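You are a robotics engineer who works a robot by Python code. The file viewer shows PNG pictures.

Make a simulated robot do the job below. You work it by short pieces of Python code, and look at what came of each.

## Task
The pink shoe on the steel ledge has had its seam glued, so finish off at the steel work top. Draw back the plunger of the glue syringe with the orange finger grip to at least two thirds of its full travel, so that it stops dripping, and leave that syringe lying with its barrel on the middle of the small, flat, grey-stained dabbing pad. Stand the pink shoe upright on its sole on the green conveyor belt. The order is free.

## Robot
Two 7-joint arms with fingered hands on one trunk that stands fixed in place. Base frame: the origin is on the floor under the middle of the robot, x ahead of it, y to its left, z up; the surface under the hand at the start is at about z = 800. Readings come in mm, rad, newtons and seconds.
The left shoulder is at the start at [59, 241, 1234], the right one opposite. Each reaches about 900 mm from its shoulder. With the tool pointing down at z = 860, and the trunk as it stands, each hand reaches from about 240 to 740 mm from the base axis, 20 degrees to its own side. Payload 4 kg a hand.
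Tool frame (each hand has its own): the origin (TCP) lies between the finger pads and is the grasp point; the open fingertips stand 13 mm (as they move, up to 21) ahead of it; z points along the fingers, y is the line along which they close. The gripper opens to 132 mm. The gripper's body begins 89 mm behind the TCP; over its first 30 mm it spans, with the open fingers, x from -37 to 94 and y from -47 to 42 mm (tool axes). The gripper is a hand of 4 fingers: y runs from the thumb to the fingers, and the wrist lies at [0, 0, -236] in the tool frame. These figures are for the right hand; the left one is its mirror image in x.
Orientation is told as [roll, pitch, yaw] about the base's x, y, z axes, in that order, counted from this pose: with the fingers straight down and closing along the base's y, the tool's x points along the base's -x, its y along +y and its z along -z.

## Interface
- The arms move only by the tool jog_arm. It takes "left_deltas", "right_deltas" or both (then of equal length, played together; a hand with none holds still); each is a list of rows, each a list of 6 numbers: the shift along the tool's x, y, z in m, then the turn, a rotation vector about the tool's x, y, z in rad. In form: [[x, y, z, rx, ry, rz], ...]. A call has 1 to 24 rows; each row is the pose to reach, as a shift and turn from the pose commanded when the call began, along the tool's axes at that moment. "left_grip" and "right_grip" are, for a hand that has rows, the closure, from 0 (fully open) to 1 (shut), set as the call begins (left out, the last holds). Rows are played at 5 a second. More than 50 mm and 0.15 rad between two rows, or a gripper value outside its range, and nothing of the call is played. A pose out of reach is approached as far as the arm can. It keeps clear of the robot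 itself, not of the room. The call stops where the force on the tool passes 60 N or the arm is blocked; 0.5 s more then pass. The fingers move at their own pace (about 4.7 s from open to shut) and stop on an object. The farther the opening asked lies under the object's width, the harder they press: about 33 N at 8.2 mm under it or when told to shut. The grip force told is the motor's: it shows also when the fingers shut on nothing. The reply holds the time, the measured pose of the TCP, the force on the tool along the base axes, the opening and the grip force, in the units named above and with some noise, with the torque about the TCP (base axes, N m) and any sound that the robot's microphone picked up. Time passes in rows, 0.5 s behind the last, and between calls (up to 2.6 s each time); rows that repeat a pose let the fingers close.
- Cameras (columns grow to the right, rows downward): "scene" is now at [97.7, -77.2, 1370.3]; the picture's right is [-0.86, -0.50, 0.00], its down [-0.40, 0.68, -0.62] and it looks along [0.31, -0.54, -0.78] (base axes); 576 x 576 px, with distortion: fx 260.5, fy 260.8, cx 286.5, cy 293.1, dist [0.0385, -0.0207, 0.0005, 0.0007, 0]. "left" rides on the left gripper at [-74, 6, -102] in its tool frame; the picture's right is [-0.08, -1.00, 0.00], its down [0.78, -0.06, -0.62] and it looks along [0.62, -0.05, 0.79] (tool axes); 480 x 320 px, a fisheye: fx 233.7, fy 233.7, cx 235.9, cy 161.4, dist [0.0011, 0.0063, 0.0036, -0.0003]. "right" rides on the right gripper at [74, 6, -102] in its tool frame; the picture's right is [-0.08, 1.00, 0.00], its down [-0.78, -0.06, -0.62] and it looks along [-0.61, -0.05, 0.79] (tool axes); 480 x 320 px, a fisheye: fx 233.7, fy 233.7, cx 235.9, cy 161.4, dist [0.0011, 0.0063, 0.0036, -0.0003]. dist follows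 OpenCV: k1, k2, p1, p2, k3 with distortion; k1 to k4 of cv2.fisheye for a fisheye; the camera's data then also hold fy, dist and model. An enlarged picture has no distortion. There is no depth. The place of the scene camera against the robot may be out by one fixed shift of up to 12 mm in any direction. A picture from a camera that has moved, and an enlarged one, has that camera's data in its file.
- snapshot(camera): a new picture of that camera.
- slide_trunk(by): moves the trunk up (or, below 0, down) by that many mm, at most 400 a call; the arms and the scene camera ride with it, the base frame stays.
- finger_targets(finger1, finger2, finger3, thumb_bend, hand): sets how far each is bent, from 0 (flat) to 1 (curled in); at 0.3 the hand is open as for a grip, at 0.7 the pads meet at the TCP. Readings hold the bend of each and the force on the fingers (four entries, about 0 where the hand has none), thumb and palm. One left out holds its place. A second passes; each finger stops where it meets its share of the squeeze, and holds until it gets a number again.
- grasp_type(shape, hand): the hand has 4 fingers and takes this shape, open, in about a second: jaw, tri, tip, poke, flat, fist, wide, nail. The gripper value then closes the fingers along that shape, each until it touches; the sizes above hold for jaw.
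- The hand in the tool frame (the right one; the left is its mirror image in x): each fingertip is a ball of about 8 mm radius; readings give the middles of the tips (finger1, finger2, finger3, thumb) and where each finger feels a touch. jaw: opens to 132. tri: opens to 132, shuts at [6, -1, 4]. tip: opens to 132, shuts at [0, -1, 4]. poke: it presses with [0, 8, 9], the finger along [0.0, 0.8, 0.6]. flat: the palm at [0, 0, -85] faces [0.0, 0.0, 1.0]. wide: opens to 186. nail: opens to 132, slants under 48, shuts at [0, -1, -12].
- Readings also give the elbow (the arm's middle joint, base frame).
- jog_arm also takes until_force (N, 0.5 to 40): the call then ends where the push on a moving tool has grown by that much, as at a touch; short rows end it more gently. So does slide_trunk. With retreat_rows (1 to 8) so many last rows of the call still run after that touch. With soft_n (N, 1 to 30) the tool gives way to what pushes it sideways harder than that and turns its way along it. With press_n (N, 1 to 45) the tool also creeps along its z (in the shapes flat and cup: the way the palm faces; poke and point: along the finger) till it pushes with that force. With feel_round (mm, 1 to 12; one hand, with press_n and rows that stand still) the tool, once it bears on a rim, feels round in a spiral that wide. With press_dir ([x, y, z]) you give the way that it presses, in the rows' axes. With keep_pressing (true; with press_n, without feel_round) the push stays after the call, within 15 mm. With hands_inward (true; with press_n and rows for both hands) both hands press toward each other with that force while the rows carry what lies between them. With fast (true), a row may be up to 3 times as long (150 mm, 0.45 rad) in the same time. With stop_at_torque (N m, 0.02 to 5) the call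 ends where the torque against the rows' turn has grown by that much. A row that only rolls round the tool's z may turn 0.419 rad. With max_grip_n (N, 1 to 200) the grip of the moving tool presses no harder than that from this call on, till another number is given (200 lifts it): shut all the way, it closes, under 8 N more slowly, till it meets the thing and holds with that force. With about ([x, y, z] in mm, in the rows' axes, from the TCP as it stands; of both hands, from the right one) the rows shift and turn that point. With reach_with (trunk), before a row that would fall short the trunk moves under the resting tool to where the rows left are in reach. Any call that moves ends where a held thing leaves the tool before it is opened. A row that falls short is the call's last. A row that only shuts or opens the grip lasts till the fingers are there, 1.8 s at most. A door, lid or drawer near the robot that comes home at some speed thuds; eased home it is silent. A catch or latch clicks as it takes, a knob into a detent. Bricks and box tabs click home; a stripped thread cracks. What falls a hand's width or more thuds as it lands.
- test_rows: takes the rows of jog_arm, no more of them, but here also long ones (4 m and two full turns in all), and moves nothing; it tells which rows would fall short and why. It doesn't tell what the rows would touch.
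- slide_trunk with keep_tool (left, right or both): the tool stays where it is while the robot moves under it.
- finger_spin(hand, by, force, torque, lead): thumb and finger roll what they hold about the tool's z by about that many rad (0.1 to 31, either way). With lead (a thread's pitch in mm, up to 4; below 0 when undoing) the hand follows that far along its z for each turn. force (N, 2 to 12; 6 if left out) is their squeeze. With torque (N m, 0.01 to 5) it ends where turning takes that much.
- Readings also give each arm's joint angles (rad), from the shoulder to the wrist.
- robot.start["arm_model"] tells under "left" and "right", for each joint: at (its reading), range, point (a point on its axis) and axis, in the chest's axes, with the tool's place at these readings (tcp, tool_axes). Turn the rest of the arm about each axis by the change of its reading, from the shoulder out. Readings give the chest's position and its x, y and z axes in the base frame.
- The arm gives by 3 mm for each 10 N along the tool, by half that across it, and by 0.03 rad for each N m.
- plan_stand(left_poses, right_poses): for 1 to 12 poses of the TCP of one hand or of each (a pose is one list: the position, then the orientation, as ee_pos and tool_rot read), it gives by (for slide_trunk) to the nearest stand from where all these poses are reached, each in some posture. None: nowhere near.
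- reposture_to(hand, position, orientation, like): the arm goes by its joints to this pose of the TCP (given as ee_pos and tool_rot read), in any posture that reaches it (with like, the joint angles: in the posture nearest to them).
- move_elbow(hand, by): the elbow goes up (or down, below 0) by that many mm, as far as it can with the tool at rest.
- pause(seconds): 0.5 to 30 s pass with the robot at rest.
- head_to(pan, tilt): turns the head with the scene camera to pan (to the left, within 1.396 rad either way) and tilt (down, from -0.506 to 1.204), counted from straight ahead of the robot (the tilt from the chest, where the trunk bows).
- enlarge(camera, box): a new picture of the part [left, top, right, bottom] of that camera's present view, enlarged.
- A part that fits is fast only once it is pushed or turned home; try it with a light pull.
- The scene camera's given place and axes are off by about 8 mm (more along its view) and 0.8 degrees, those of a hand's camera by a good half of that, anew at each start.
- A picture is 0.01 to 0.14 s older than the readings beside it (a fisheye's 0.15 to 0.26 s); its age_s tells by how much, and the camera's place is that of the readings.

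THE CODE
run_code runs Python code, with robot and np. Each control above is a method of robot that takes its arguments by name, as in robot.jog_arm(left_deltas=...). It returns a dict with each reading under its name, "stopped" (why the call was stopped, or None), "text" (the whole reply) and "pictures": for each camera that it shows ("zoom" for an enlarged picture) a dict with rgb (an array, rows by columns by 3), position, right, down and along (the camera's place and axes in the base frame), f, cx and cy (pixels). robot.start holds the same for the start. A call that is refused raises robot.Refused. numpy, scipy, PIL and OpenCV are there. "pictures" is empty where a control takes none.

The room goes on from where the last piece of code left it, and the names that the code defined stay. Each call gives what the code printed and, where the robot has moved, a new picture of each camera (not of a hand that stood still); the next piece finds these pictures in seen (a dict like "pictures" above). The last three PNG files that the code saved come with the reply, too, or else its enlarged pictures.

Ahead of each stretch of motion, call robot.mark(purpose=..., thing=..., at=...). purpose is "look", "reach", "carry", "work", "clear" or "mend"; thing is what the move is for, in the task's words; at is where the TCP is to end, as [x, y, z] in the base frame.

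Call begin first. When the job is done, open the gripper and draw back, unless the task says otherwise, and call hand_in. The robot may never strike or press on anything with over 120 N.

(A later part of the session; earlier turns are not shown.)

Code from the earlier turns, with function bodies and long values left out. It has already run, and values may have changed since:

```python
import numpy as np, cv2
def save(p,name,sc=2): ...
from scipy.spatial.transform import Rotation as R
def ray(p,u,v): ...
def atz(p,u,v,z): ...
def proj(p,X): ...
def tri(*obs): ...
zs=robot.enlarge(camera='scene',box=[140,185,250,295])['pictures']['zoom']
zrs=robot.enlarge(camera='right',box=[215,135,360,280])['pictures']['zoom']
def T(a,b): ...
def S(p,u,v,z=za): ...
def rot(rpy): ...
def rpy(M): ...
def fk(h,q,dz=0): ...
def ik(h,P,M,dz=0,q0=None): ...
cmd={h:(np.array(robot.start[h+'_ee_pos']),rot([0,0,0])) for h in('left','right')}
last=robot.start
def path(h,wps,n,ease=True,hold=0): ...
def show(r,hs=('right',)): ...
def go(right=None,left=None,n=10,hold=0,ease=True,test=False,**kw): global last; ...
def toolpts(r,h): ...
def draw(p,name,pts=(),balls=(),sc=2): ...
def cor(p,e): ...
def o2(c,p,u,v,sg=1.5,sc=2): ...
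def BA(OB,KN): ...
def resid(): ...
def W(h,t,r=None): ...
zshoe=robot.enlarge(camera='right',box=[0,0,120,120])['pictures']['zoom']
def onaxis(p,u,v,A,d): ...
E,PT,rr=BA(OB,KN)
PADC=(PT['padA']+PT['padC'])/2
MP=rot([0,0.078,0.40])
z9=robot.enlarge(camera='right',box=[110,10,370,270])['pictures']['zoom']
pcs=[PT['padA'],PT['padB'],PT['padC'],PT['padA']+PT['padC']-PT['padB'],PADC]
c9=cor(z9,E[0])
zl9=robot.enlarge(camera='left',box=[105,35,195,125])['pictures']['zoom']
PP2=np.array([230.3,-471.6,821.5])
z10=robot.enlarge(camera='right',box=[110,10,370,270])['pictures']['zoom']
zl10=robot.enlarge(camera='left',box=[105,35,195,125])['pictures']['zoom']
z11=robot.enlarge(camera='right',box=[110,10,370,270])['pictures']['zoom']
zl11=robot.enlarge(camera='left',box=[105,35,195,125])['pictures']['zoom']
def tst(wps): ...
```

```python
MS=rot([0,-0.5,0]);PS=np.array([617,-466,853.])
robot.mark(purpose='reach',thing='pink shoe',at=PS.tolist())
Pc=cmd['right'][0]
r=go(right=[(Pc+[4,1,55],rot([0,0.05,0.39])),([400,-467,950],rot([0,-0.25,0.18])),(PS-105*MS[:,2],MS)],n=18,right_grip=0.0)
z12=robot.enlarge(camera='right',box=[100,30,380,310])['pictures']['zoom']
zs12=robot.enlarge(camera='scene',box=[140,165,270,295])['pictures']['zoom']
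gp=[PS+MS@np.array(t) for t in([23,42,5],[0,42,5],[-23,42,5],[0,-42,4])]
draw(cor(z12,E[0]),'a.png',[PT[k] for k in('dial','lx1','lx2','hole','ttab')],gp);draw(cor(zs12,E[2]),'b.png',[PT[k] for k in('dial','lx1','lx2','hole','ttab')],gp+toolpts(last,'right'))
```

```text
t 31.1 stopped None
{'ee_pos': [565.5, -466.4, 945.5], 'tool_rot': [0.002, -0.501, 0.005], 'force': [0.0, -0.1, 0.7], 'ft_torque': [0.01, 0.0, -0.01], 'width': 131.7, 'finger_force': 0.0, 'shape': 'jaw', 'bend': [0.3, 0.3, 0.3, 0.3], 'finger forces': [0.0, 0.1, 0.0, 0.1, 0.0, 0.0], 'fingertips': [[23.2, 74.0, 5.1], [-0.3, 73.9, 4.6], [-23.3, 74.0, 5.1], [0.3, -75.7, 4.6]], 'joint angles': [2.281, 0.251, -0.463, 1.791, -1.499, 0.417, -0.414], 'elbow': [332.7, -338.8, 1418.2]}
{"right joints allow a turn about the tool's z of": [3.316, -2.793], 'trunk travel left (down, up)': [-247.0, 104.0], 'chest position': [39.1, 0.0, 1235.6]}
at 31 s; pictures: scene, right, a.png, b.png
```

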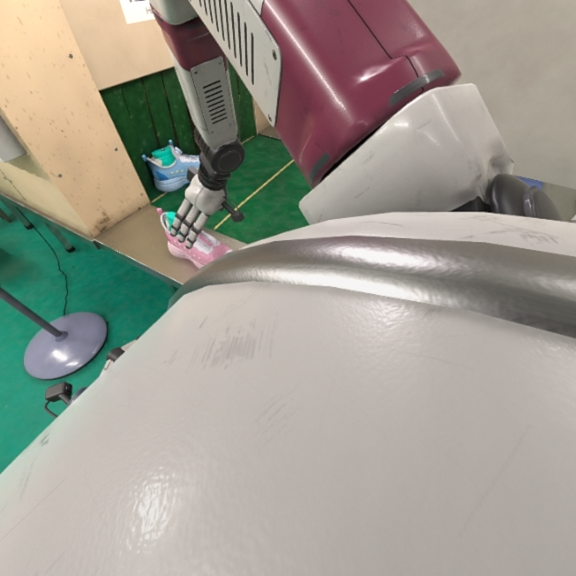

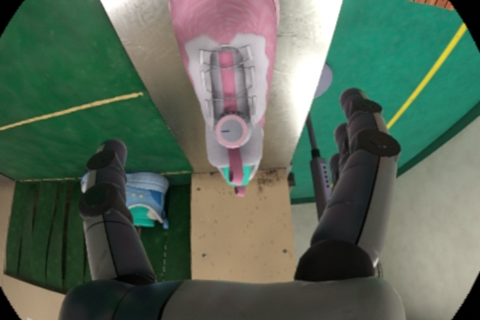

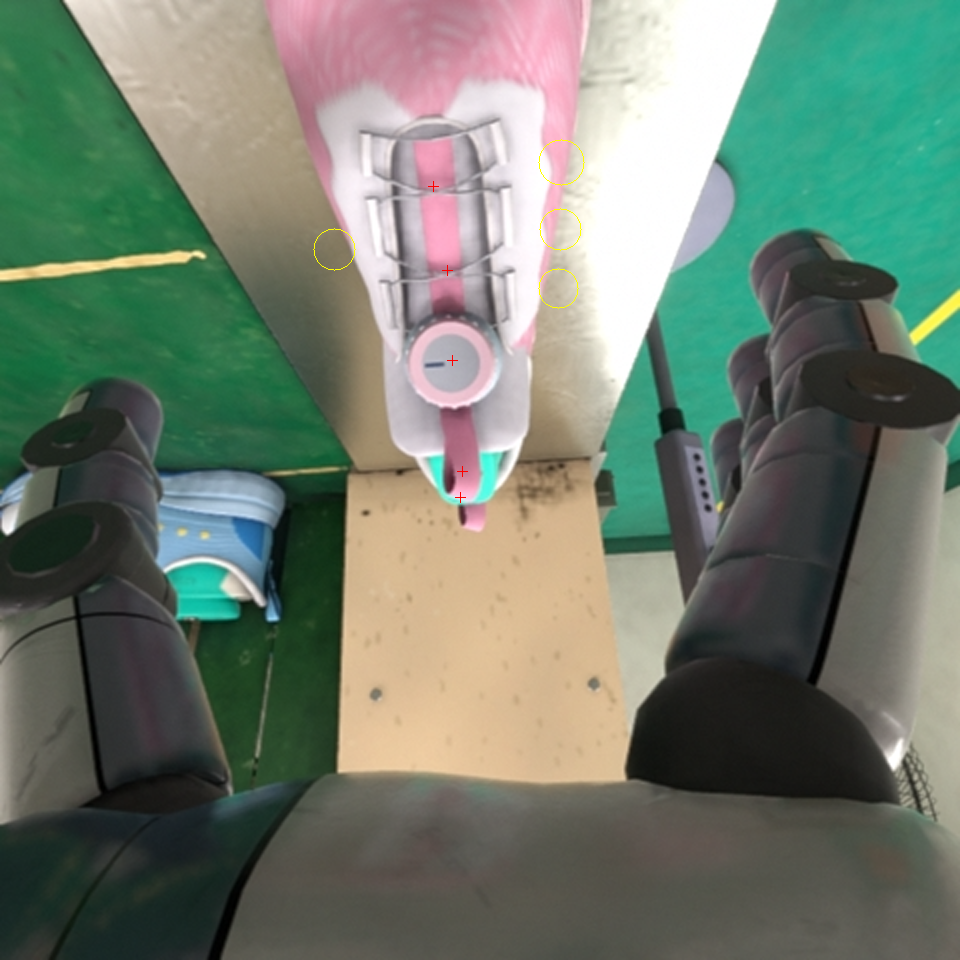

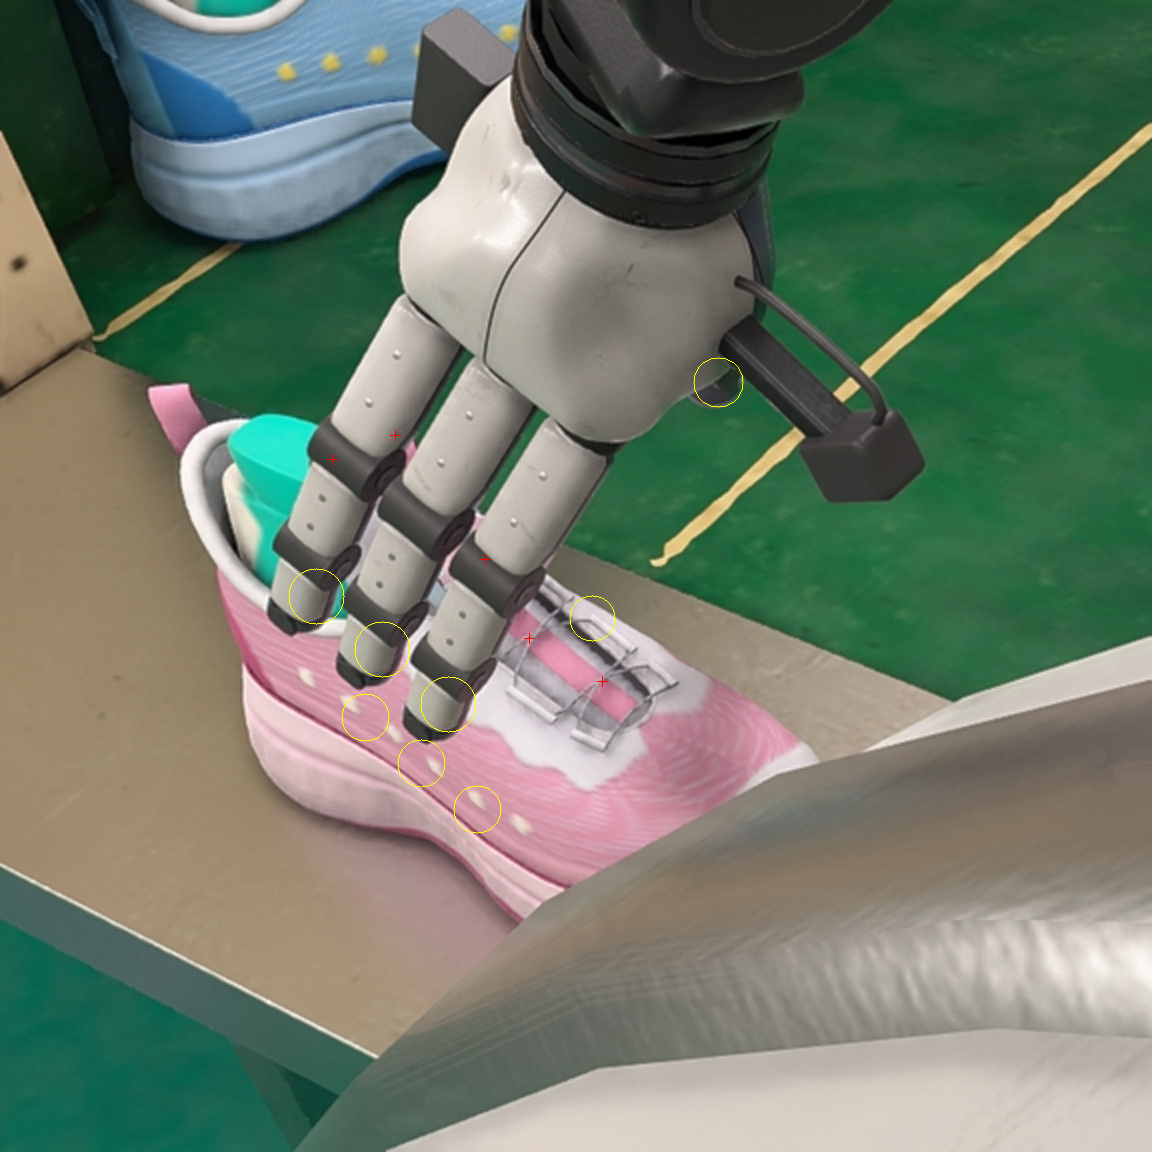

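```python
cs=cor(zs,E[2])
def aty(p,u,v,y):
    o,d=ray(p,u,v);return o+d*(y-o[1])/d[1]
print([aty(cs,u/2,v/2,-433).round(0) for u,v in[(363,590),(414,622),(466,657),(514,695),(564,733),(615,765)]])
PS=np.array([618,-465.5,852.])
robot.mark(purpose='reach',thing='pink shoe',at=PS.tolist())
r=go(right=[(PS,MS)],n=8,right_grip=0.22)
zs13=robot.enlarge(camera='scene',box=[140,165,270,295])['pictures']['zoom']
draw(cor(zs13,E[2]),'b.png',[],toolpts(last,'right'))
```

```text
[array([ 678., -433.,  853.]), array([ 660., -433.,  849.]), array([ 642., -433.,  844.]), array([ 627., -433.,  837.]), array([ 610., -433.,  830.]), array([ 593., -433.,  826.])]
t 33.2 stopped None
{'ee_pos': [615.7, -465.4, 853.3], 'tool_rot': [0.002, -0.503, 0.005], 'force': [0.6, -0.6, -0.6], 'ft_torque': [0.0, 0.02, -0.01], 'width': 102.6, 'finger_force': 0.0, 'shape': 'jaw', 'bend': [0.39, 0.39, 0.39, 0.39], 'finger forces': [0.0, 0.0, 0.0, 0.0, 0.0, 0.0], 'fingertips': [[23.1, 60.1, 5.1], [-0.2, 59.5, 4.7], [-22.8, 59.9, 5.0], [-0.2, -61.4, 3.9]], 'joint angles': [1.972, 0.279, -0.353, 1.484, -1.449, 0.394, -0.367], 'elbow': [373.6, -346.7, 1326.0]}
{"right joints allow a turn about the tool's z of": [3.316, -3.142], 'trunk travel left (down, up)': [-247.0, 104.0], 'chest position': [39.2, -0.1, 1235.6]}
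at 33 s; pictures: scene, right, b.png
```

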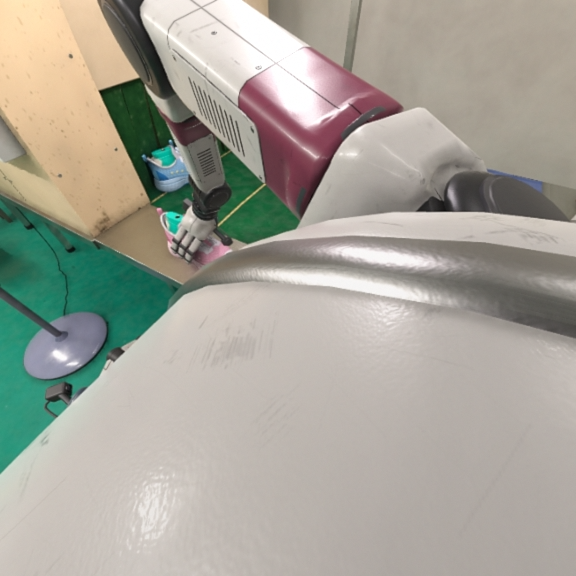

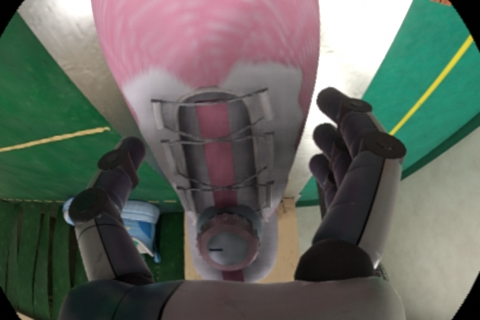

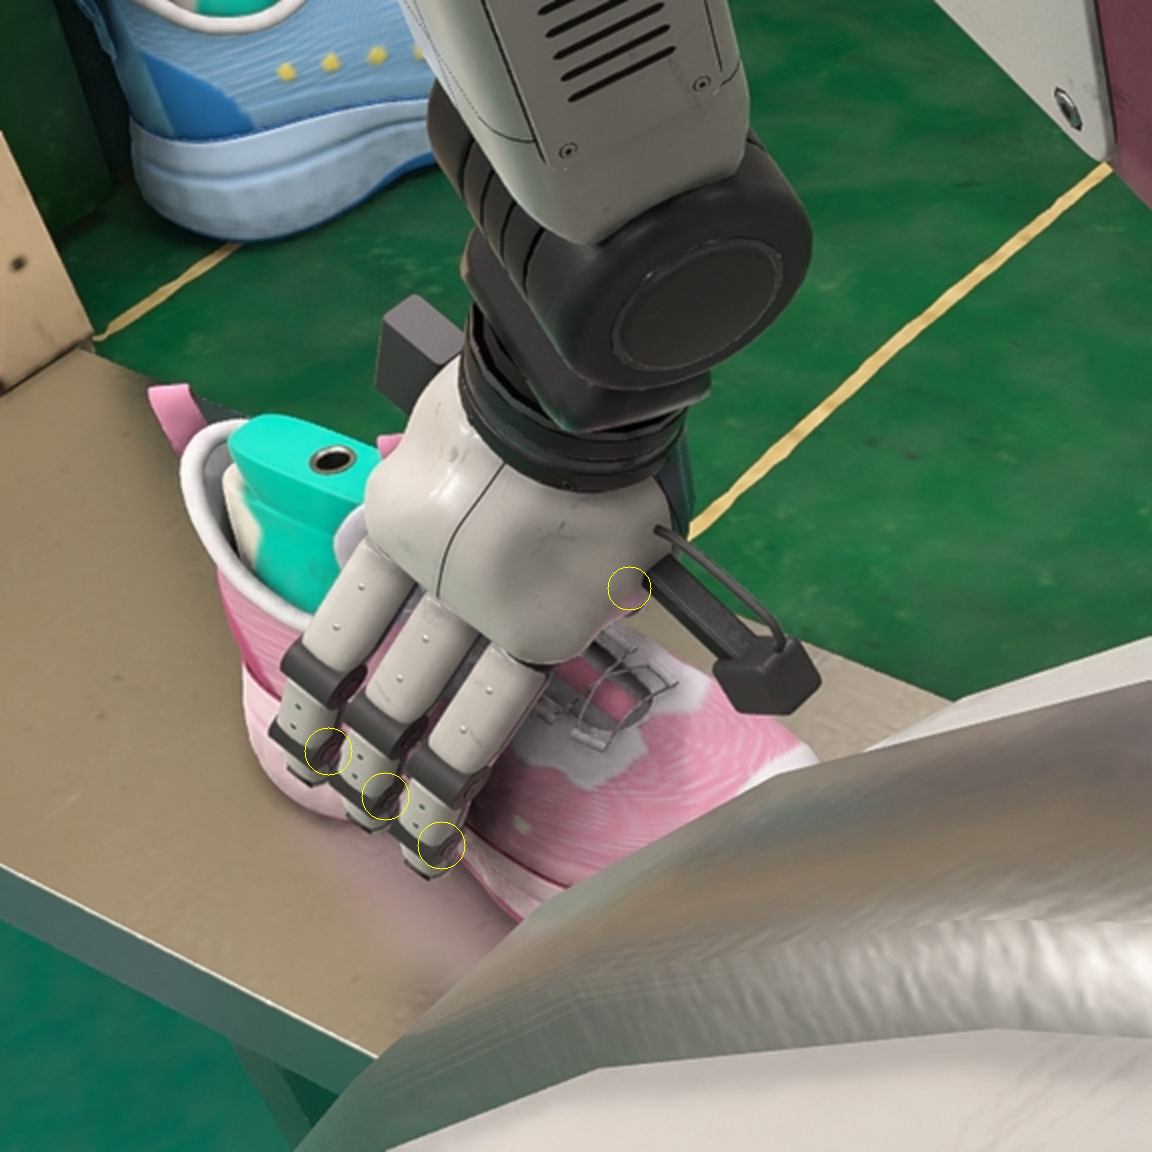

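```python
r=go(right=[cmd['right']],n=1,right_grip=1.0,max_grip_n=33)
z14=robot.snapshot(camera='right')['pictures']['right'];save(z14,'a.png')
PB=np.array([565,-715,838.]);MB=rot([0,-0.5,-0.35])
wr=[(PS+[-3,-6,32],MS),(PB+[6,30,46],rot([0,-0.5,-0.32])),(PB+[0,0,26],MB)]
go(right=wr+[(PB+[0,0,-15],MB)],n=16,test=True)
```

```text
t 36.3 stopped None
{'ee_pos': [617.9, -464.7, 853.3], 'tool_rot': [0.006, -0.501, 0.007], 'force': [2.1, -0.7, -0.8], 'mean force': [0.33, 0.35, 0.18], 'ft_torque': [0.16, -0.02, 0.11], 'width': 62.9, 'finger_force': 33.1, 'shape': 'jaw', 'bend': [0.46, 0.49, 0.51, 0.53], 'finger forces': [10.5, 11.1, 10.4, 0.0, 32.3, 0.1], 'fingertips': [[22.8, 47.7, 4.9], [-0.6, 42.3, 5.1], [-23.0, 40.3, 4.8], [0.7, -37.3, 3.6]], 'touch': [[23.6, 42.0, 5.8], [2.2, 38.0, 5.0], [-21.2, 33.6, 6.2], [2.1, -32.4, 2.6]], 'joint angles': [1.97, 0.281, -0.354, 1.48, -1.456, 0.398, -0.361], 'elbow': [375.8, -349.1, 1325.4]}
{"right joints allow a turn about the tool's z of": [3.316, -3.142], 'trunk travel left (down, up)': [-247.0, 104.0], 'chest position': [39.4, -0.1, 1235.6]}
every row is in reach
right fingertips at the last pose, as now bent (base frame): [[564.0, -665.0, 808.0], [582.0, -675.0, 819.0], [600.0, -685.0, 830.0], [554.0, -750.0, 821.0]]
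at 36 s; pictures: scene, right, a.png
```

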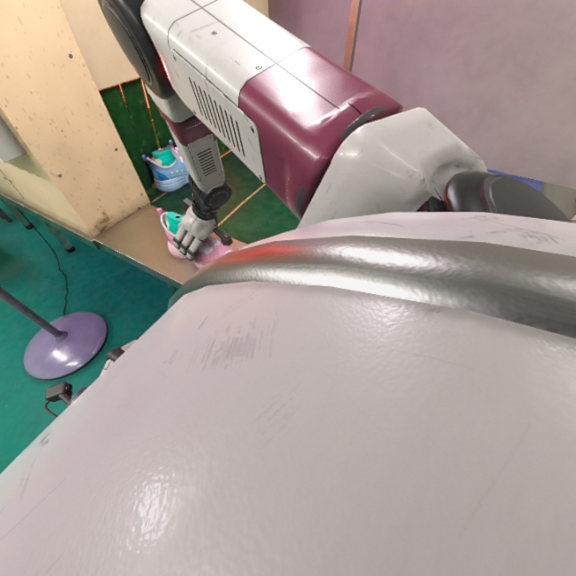

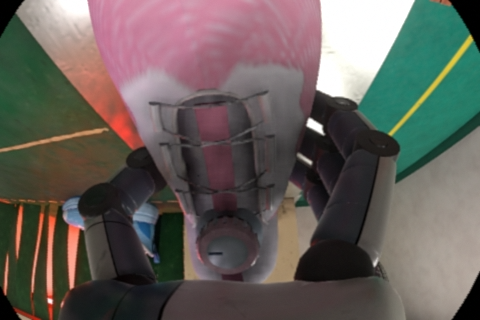

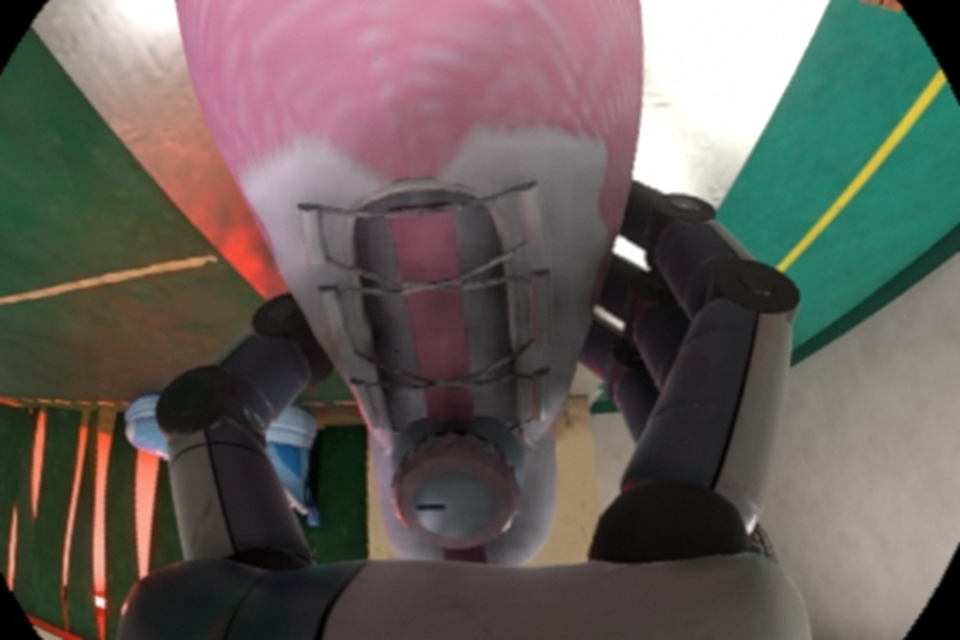

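```python
print('belt',tri((cor(z12,E[0]),101.5,127),(cor(zrs,E[0]),24.5,214),(cor(zshoe,E[0]),69.5,172),(cor(z14,E[0]),107.5,129.5),(cor(zs,E[2]),386,228)))
PB=np.array([570,-712,840.])
wr=[(PS+[-2,-4,30],MS),(PB+[8,36,48],rot([0,-0.5,-0.31])),(PB+[0,0,30],MB)]
robot.mark(purpose='carry',thing='pink shoe',at=PB.tolist())
r=go(right=wr,n=16)
zs15=robot.enlarge(camera='scene',box=[185,130,325,270])['pictures']['zoom'];save(zs15,'b.png')
```

```text
belt (array([ 680.5, -596. ,  788.5]), [1.2, 0.8, 1.7, 2.3, 1.4])
t 40.5 stopped None
{'ee_pos': [570.5, -711.0, 869.6], 'tool_rot': [0.002, -0.499, -0.348], 'force': [-0.3, -0.3, -6.7], 'ft_torque': [-0.02, 0.07, 0.01], 'width': 62.8, 'finger_force': 32.9, 'shape': 'jaw', 'bend': [0.46, 0.49, 0.51, 0.53], 'finger forces': [10.4, 10.8, 9.7, 0.0, 30.5, 0.1], 'fingertips': [[22.8, 47.7, 4.9], [-0.6, 42.3, 5.1], [-23.0, 40.3, 4.8], [0.7, -37.3, 3.6]], 'touch': [[23.5, 42.1, 5.7], [1.6, 38.4, 4.6], [-22.7, 34.1, 6.9], [2.1, -31.5, 2.5]], 'joint angles': [1.759, 0.553, -0.663, 0.974, -1.761, 0.654, 0.297], 'elbow': [343.8, -437.7, 1253.5]}
{"right joints allow a turn about the tool's z of": [2.618, -3.665], 'trunk travel left (down, up)': [-247.0, 104.0], 'chest position': [39.8, 0.1, 1234.6]}
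at 41 s; pictures: scene, right, b.png
```

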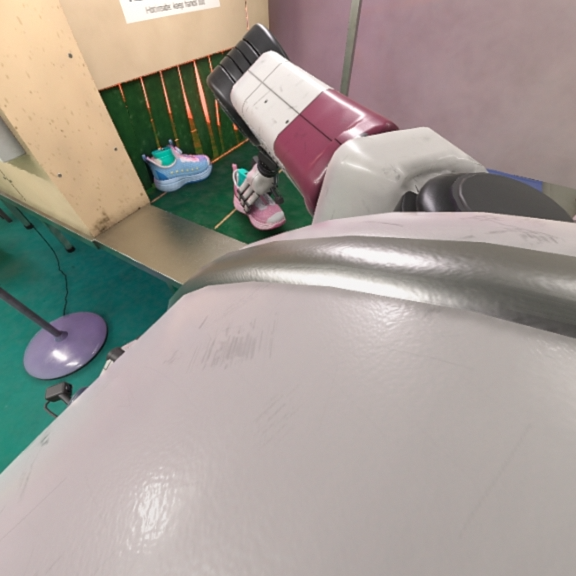

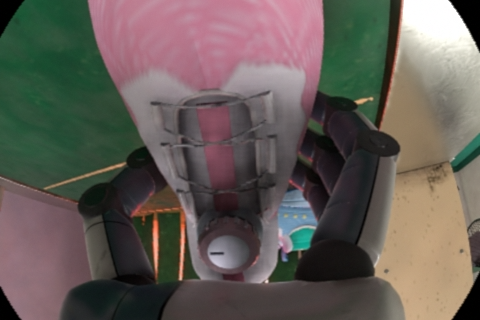

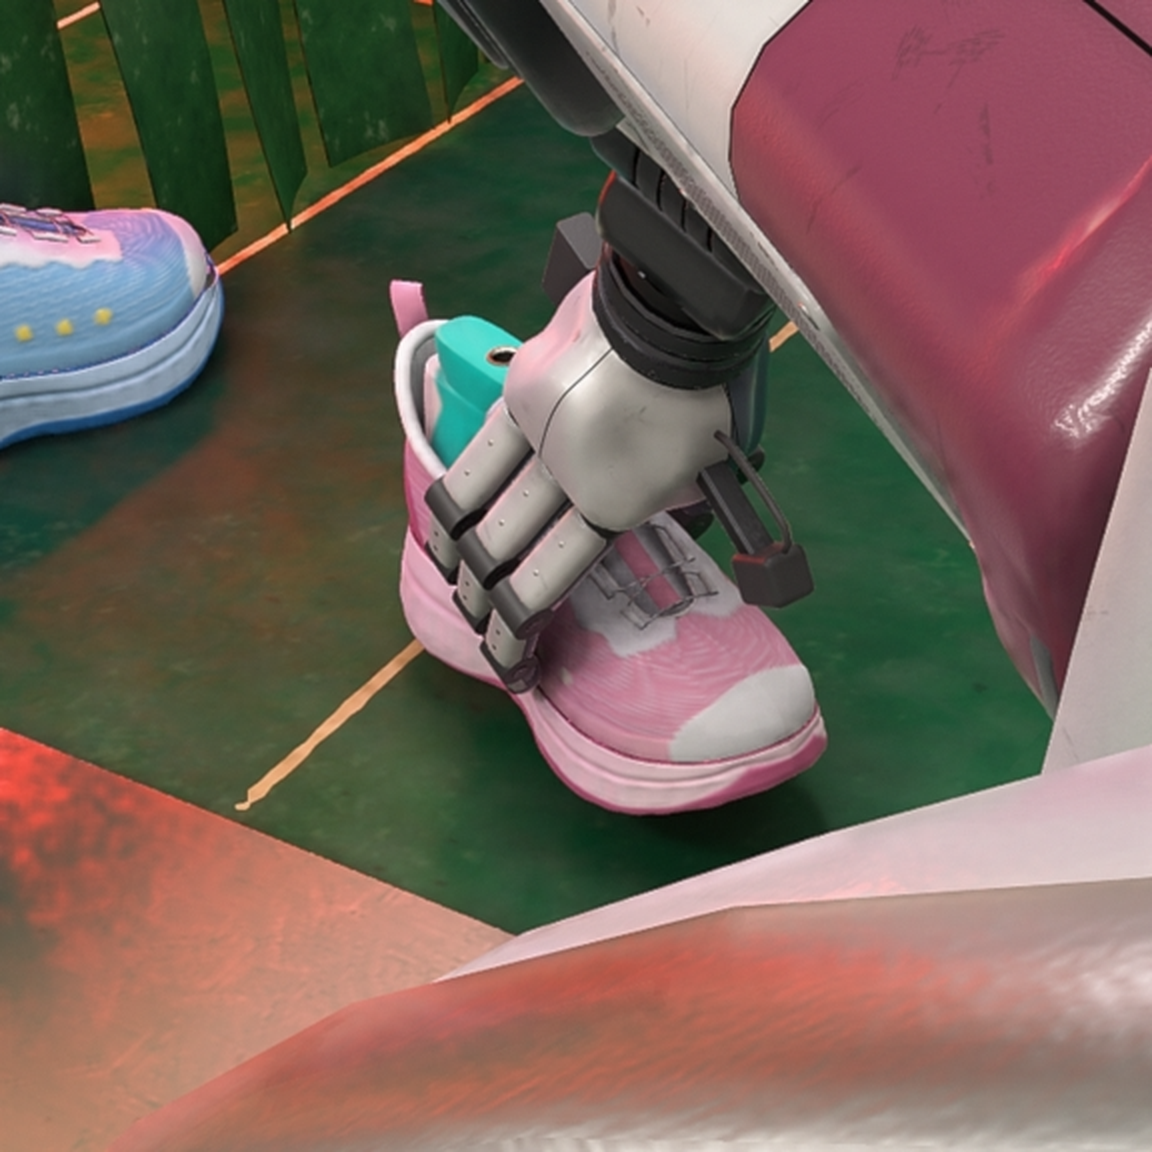

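```python
r=go(right=[(PB+[0,0,-8],MB)],n=11,until_force=6.0)
zs16=robot.enlarge(camera='scene',box=[185,130,325,270])['pictures']['zoom'];save(zs16,'b.png')
```

```text
t 42.9 stopped stopped in row 9 (right hand): the force on the tool changed by as much as was asked; the commanded pose now lies on the row's line, as far along as the tool got
{'ee_pos': [570.0, -712.2, 845.2], 'tool_rot': [0.005, -0.501, -0.349], 'force': [-0.9, 1.2, -4.6], 'ft_torque': [0.09, -0.01, 0.02], 'width': 62.8, 'finger_force': 33.2, 'shape': 'jaw', 'bend': [0.46, 0.49, 0.51, 0.53], 'finger forces': [10.6, 10.9, 10.2, 0.0, 30.6, 0.1], 'fingertips': [[22.8, 47.7, 4.9], [-0.6, 42.3, 5.1], [-23.0, 40.3, 4.8], [0.7, -37.3, 3.6]], 'touch': [[23.7, 42.2, 6.0], [1.0, 38.6, 4.7], [-21.9, 33.6, 6.1], [2.4, -31.3, 1.9]], 'joint angles': [1.682, 0.569, -0.628, 0.915, -1.737, 0.646, 0.298], 'elbow': [336.7, -439.9, 1234.7]}
{"right joints allow a turn about the tool's z of": [2.618, -3.665], 'trunk travel left (down, up)': [-247.0, 104.0], 'chest position': [39.5, 0.3, 1234.5], 'stopped in row 9 (right hand)': "the force on the tool changed by as much as was asked; the commanded pose now lies on the row's line, as far along as the tool got"}
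at 43 s; pictures: scene, right, b.png
```

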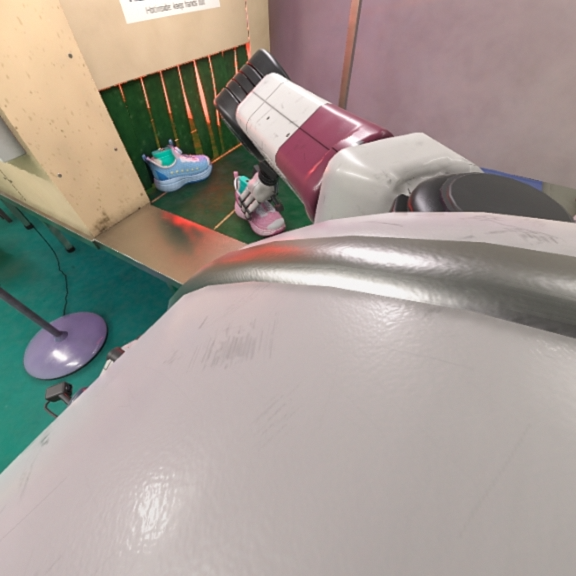

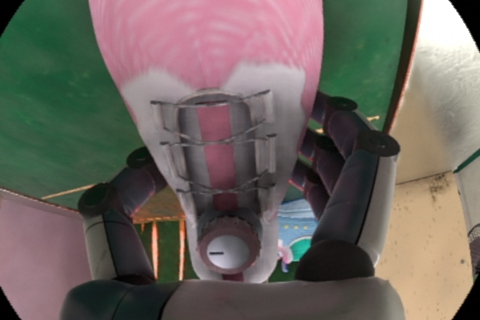

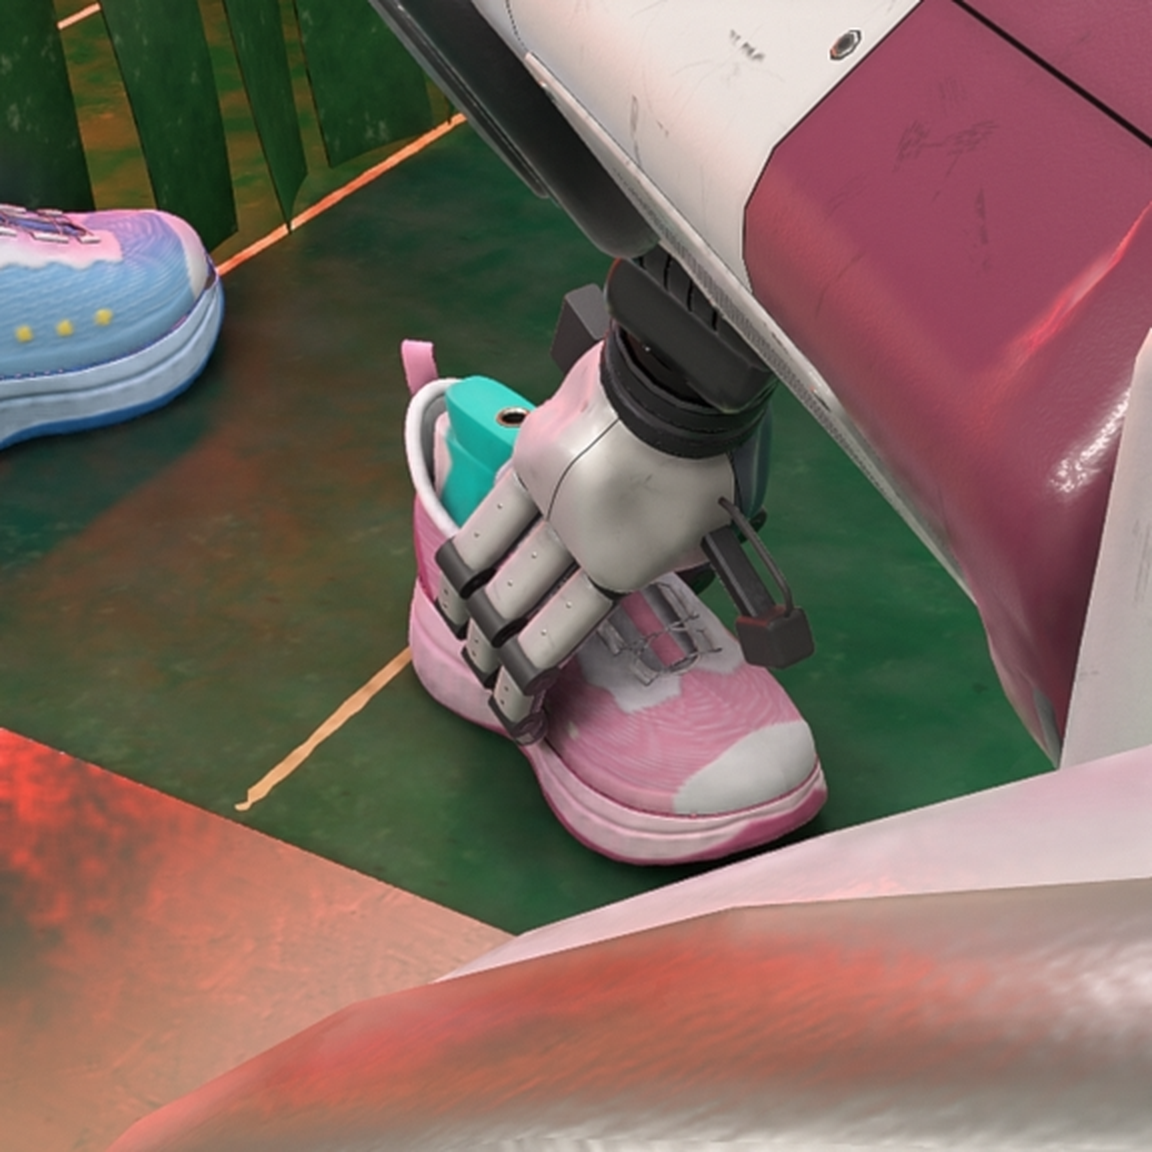

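```python
Pc,Mc=cmd['right'];PE=Pc-190*Mc[:,2]
robot.mark(purpose='clear',thing='pink shoe',at=PE.tolist())
r=go(right=[cmd['right']],n=1,right_grip=0.14)
assert r['right_width']>100 and max(r['right_finger forces'])<1
r=go(right=[(PE,Mc)],n=9)
zs17=robot.enlarge(camera='scene',box=[185,130,325,270])['pictures']['zoom'];save(zs17,'b.png')
zl17=robot.enlarge(camera='left',box=[105,35,195,125])['pictures']['zoom'];draw(cor(zl17,E[1]),'c.png',pcs)
```

```text
t 45.1 stopped None
{'ee_pos': [570.0, -712.1, 843.9], 'tool_rot': [0.003, -0.503, -0.348], 'force': [0.8, -0.6, 0.0], 'mean force': [-0.28, 0.07, -0.62], 'ft_torque': [0.05, 0.0, -0.01], 'width': 113.9, 'finger_force': 0.0, 'shape': 'jaw', 'bend': [0.35, 0.36, 0.36, 0.35], 'finger forces': [0.1, 0.0, 0.0, 0.0, 0.1, 0.0], 'fingertips': [[23.0, 65.0, 5.4], [0.1, 65.1, 4.7], [-22.8, 64.2, 5.7], [0.3, -66.7, 3.7]], 'joint angles': [1.682, 0.571, -0.627, 0.916, -1.733, 0.642, 0.293], 'elbow': [336.7, -439.9, 1234.7]}
{"right joints allow a turn about the tool's z of": [2.618, -3.665], 'trunk travel left (down, up)': [-247.0, 104.0], 'chest position': [39.9, 0.1, 1236.0]}
t 47.3 stopped None
{'ee_pos': [483.7, -682.0, 1011.2], 'tool_rot': [0.001, -0.503, -0.349], 'force': [0.3, -0.6, 0.7], 'ft_torque': [-0.01, 0.01, 0.04], 'width': 113.9, 'finger_force': 0.0, 'shape': 'jaw', 'bend': [0.35, 0.36, 0.36, 0.35], 'finger forces': [0.0, 0.0, 0.1, 0.1, 0.0, 0.0], 'fingertips': [[23.0, 65.0, 5.4], [0.1, 65.1, 4.7], [-22.8, 64.2, 5.7], [0.3, -66.7, 3.7]], 'joint angles': [2.286, 0.41, -0.913, 1.562, -1.768, 0.689, 0.024], 'elbow': [309.3, -399.7, 1410.5]}
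{"right joints allow a turn about the tool's z of": [2.967, -3.665], 'trunk travel left (down, up)': [-247.0, 104.0], 'chest position': [39.7, 0.1, 1236.1]}
at 47 s; pictures: scene, right, b.png, c.png
```

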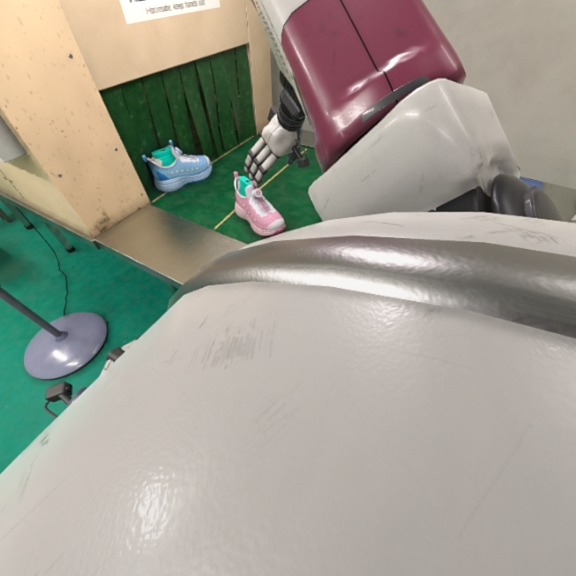

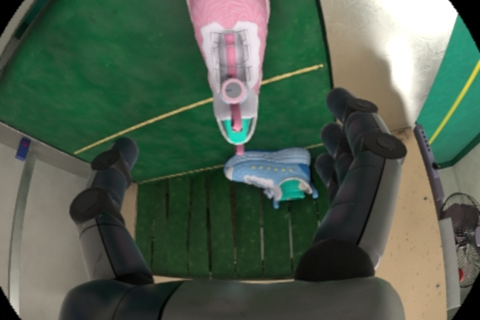

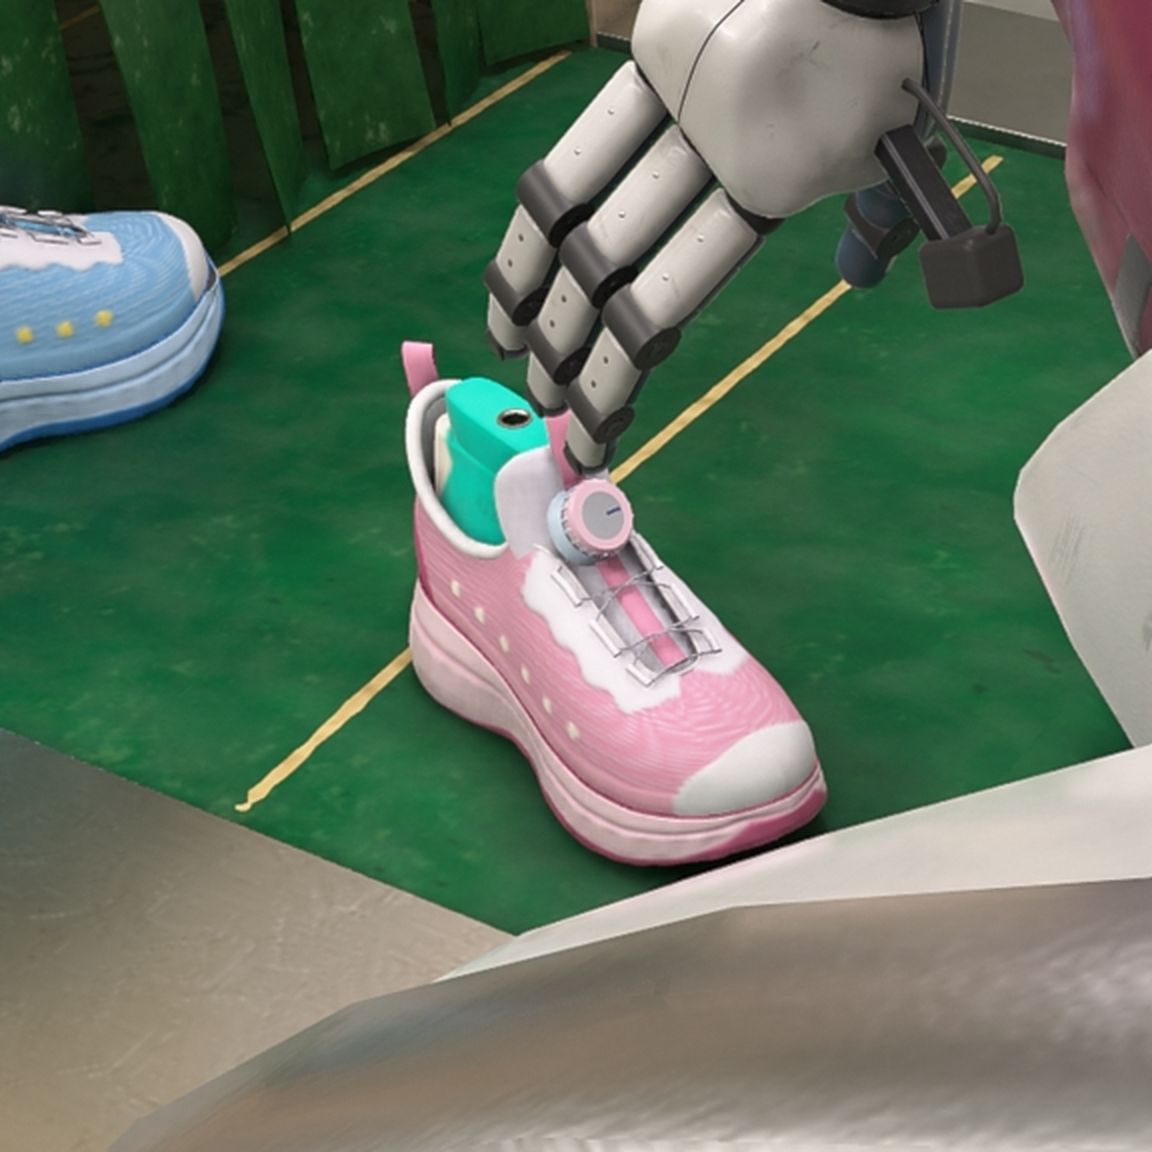

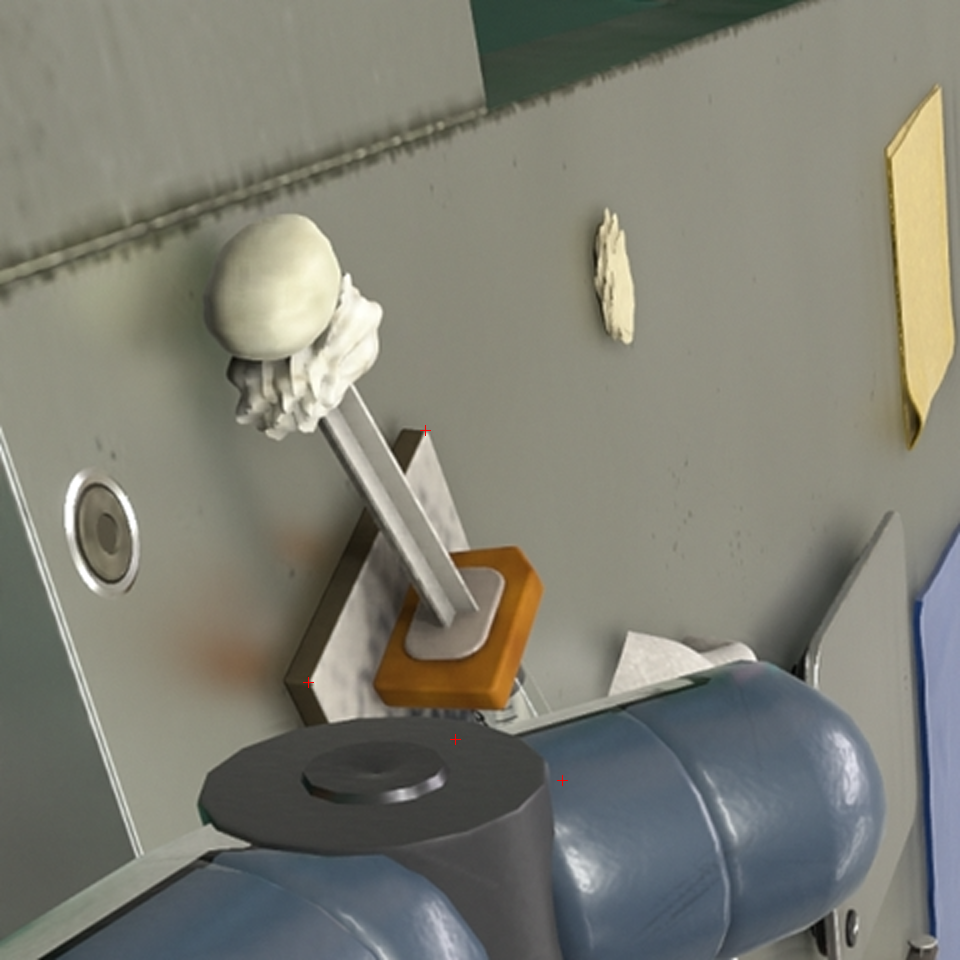

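Request:
hand_in()

```text
Handed in.
```

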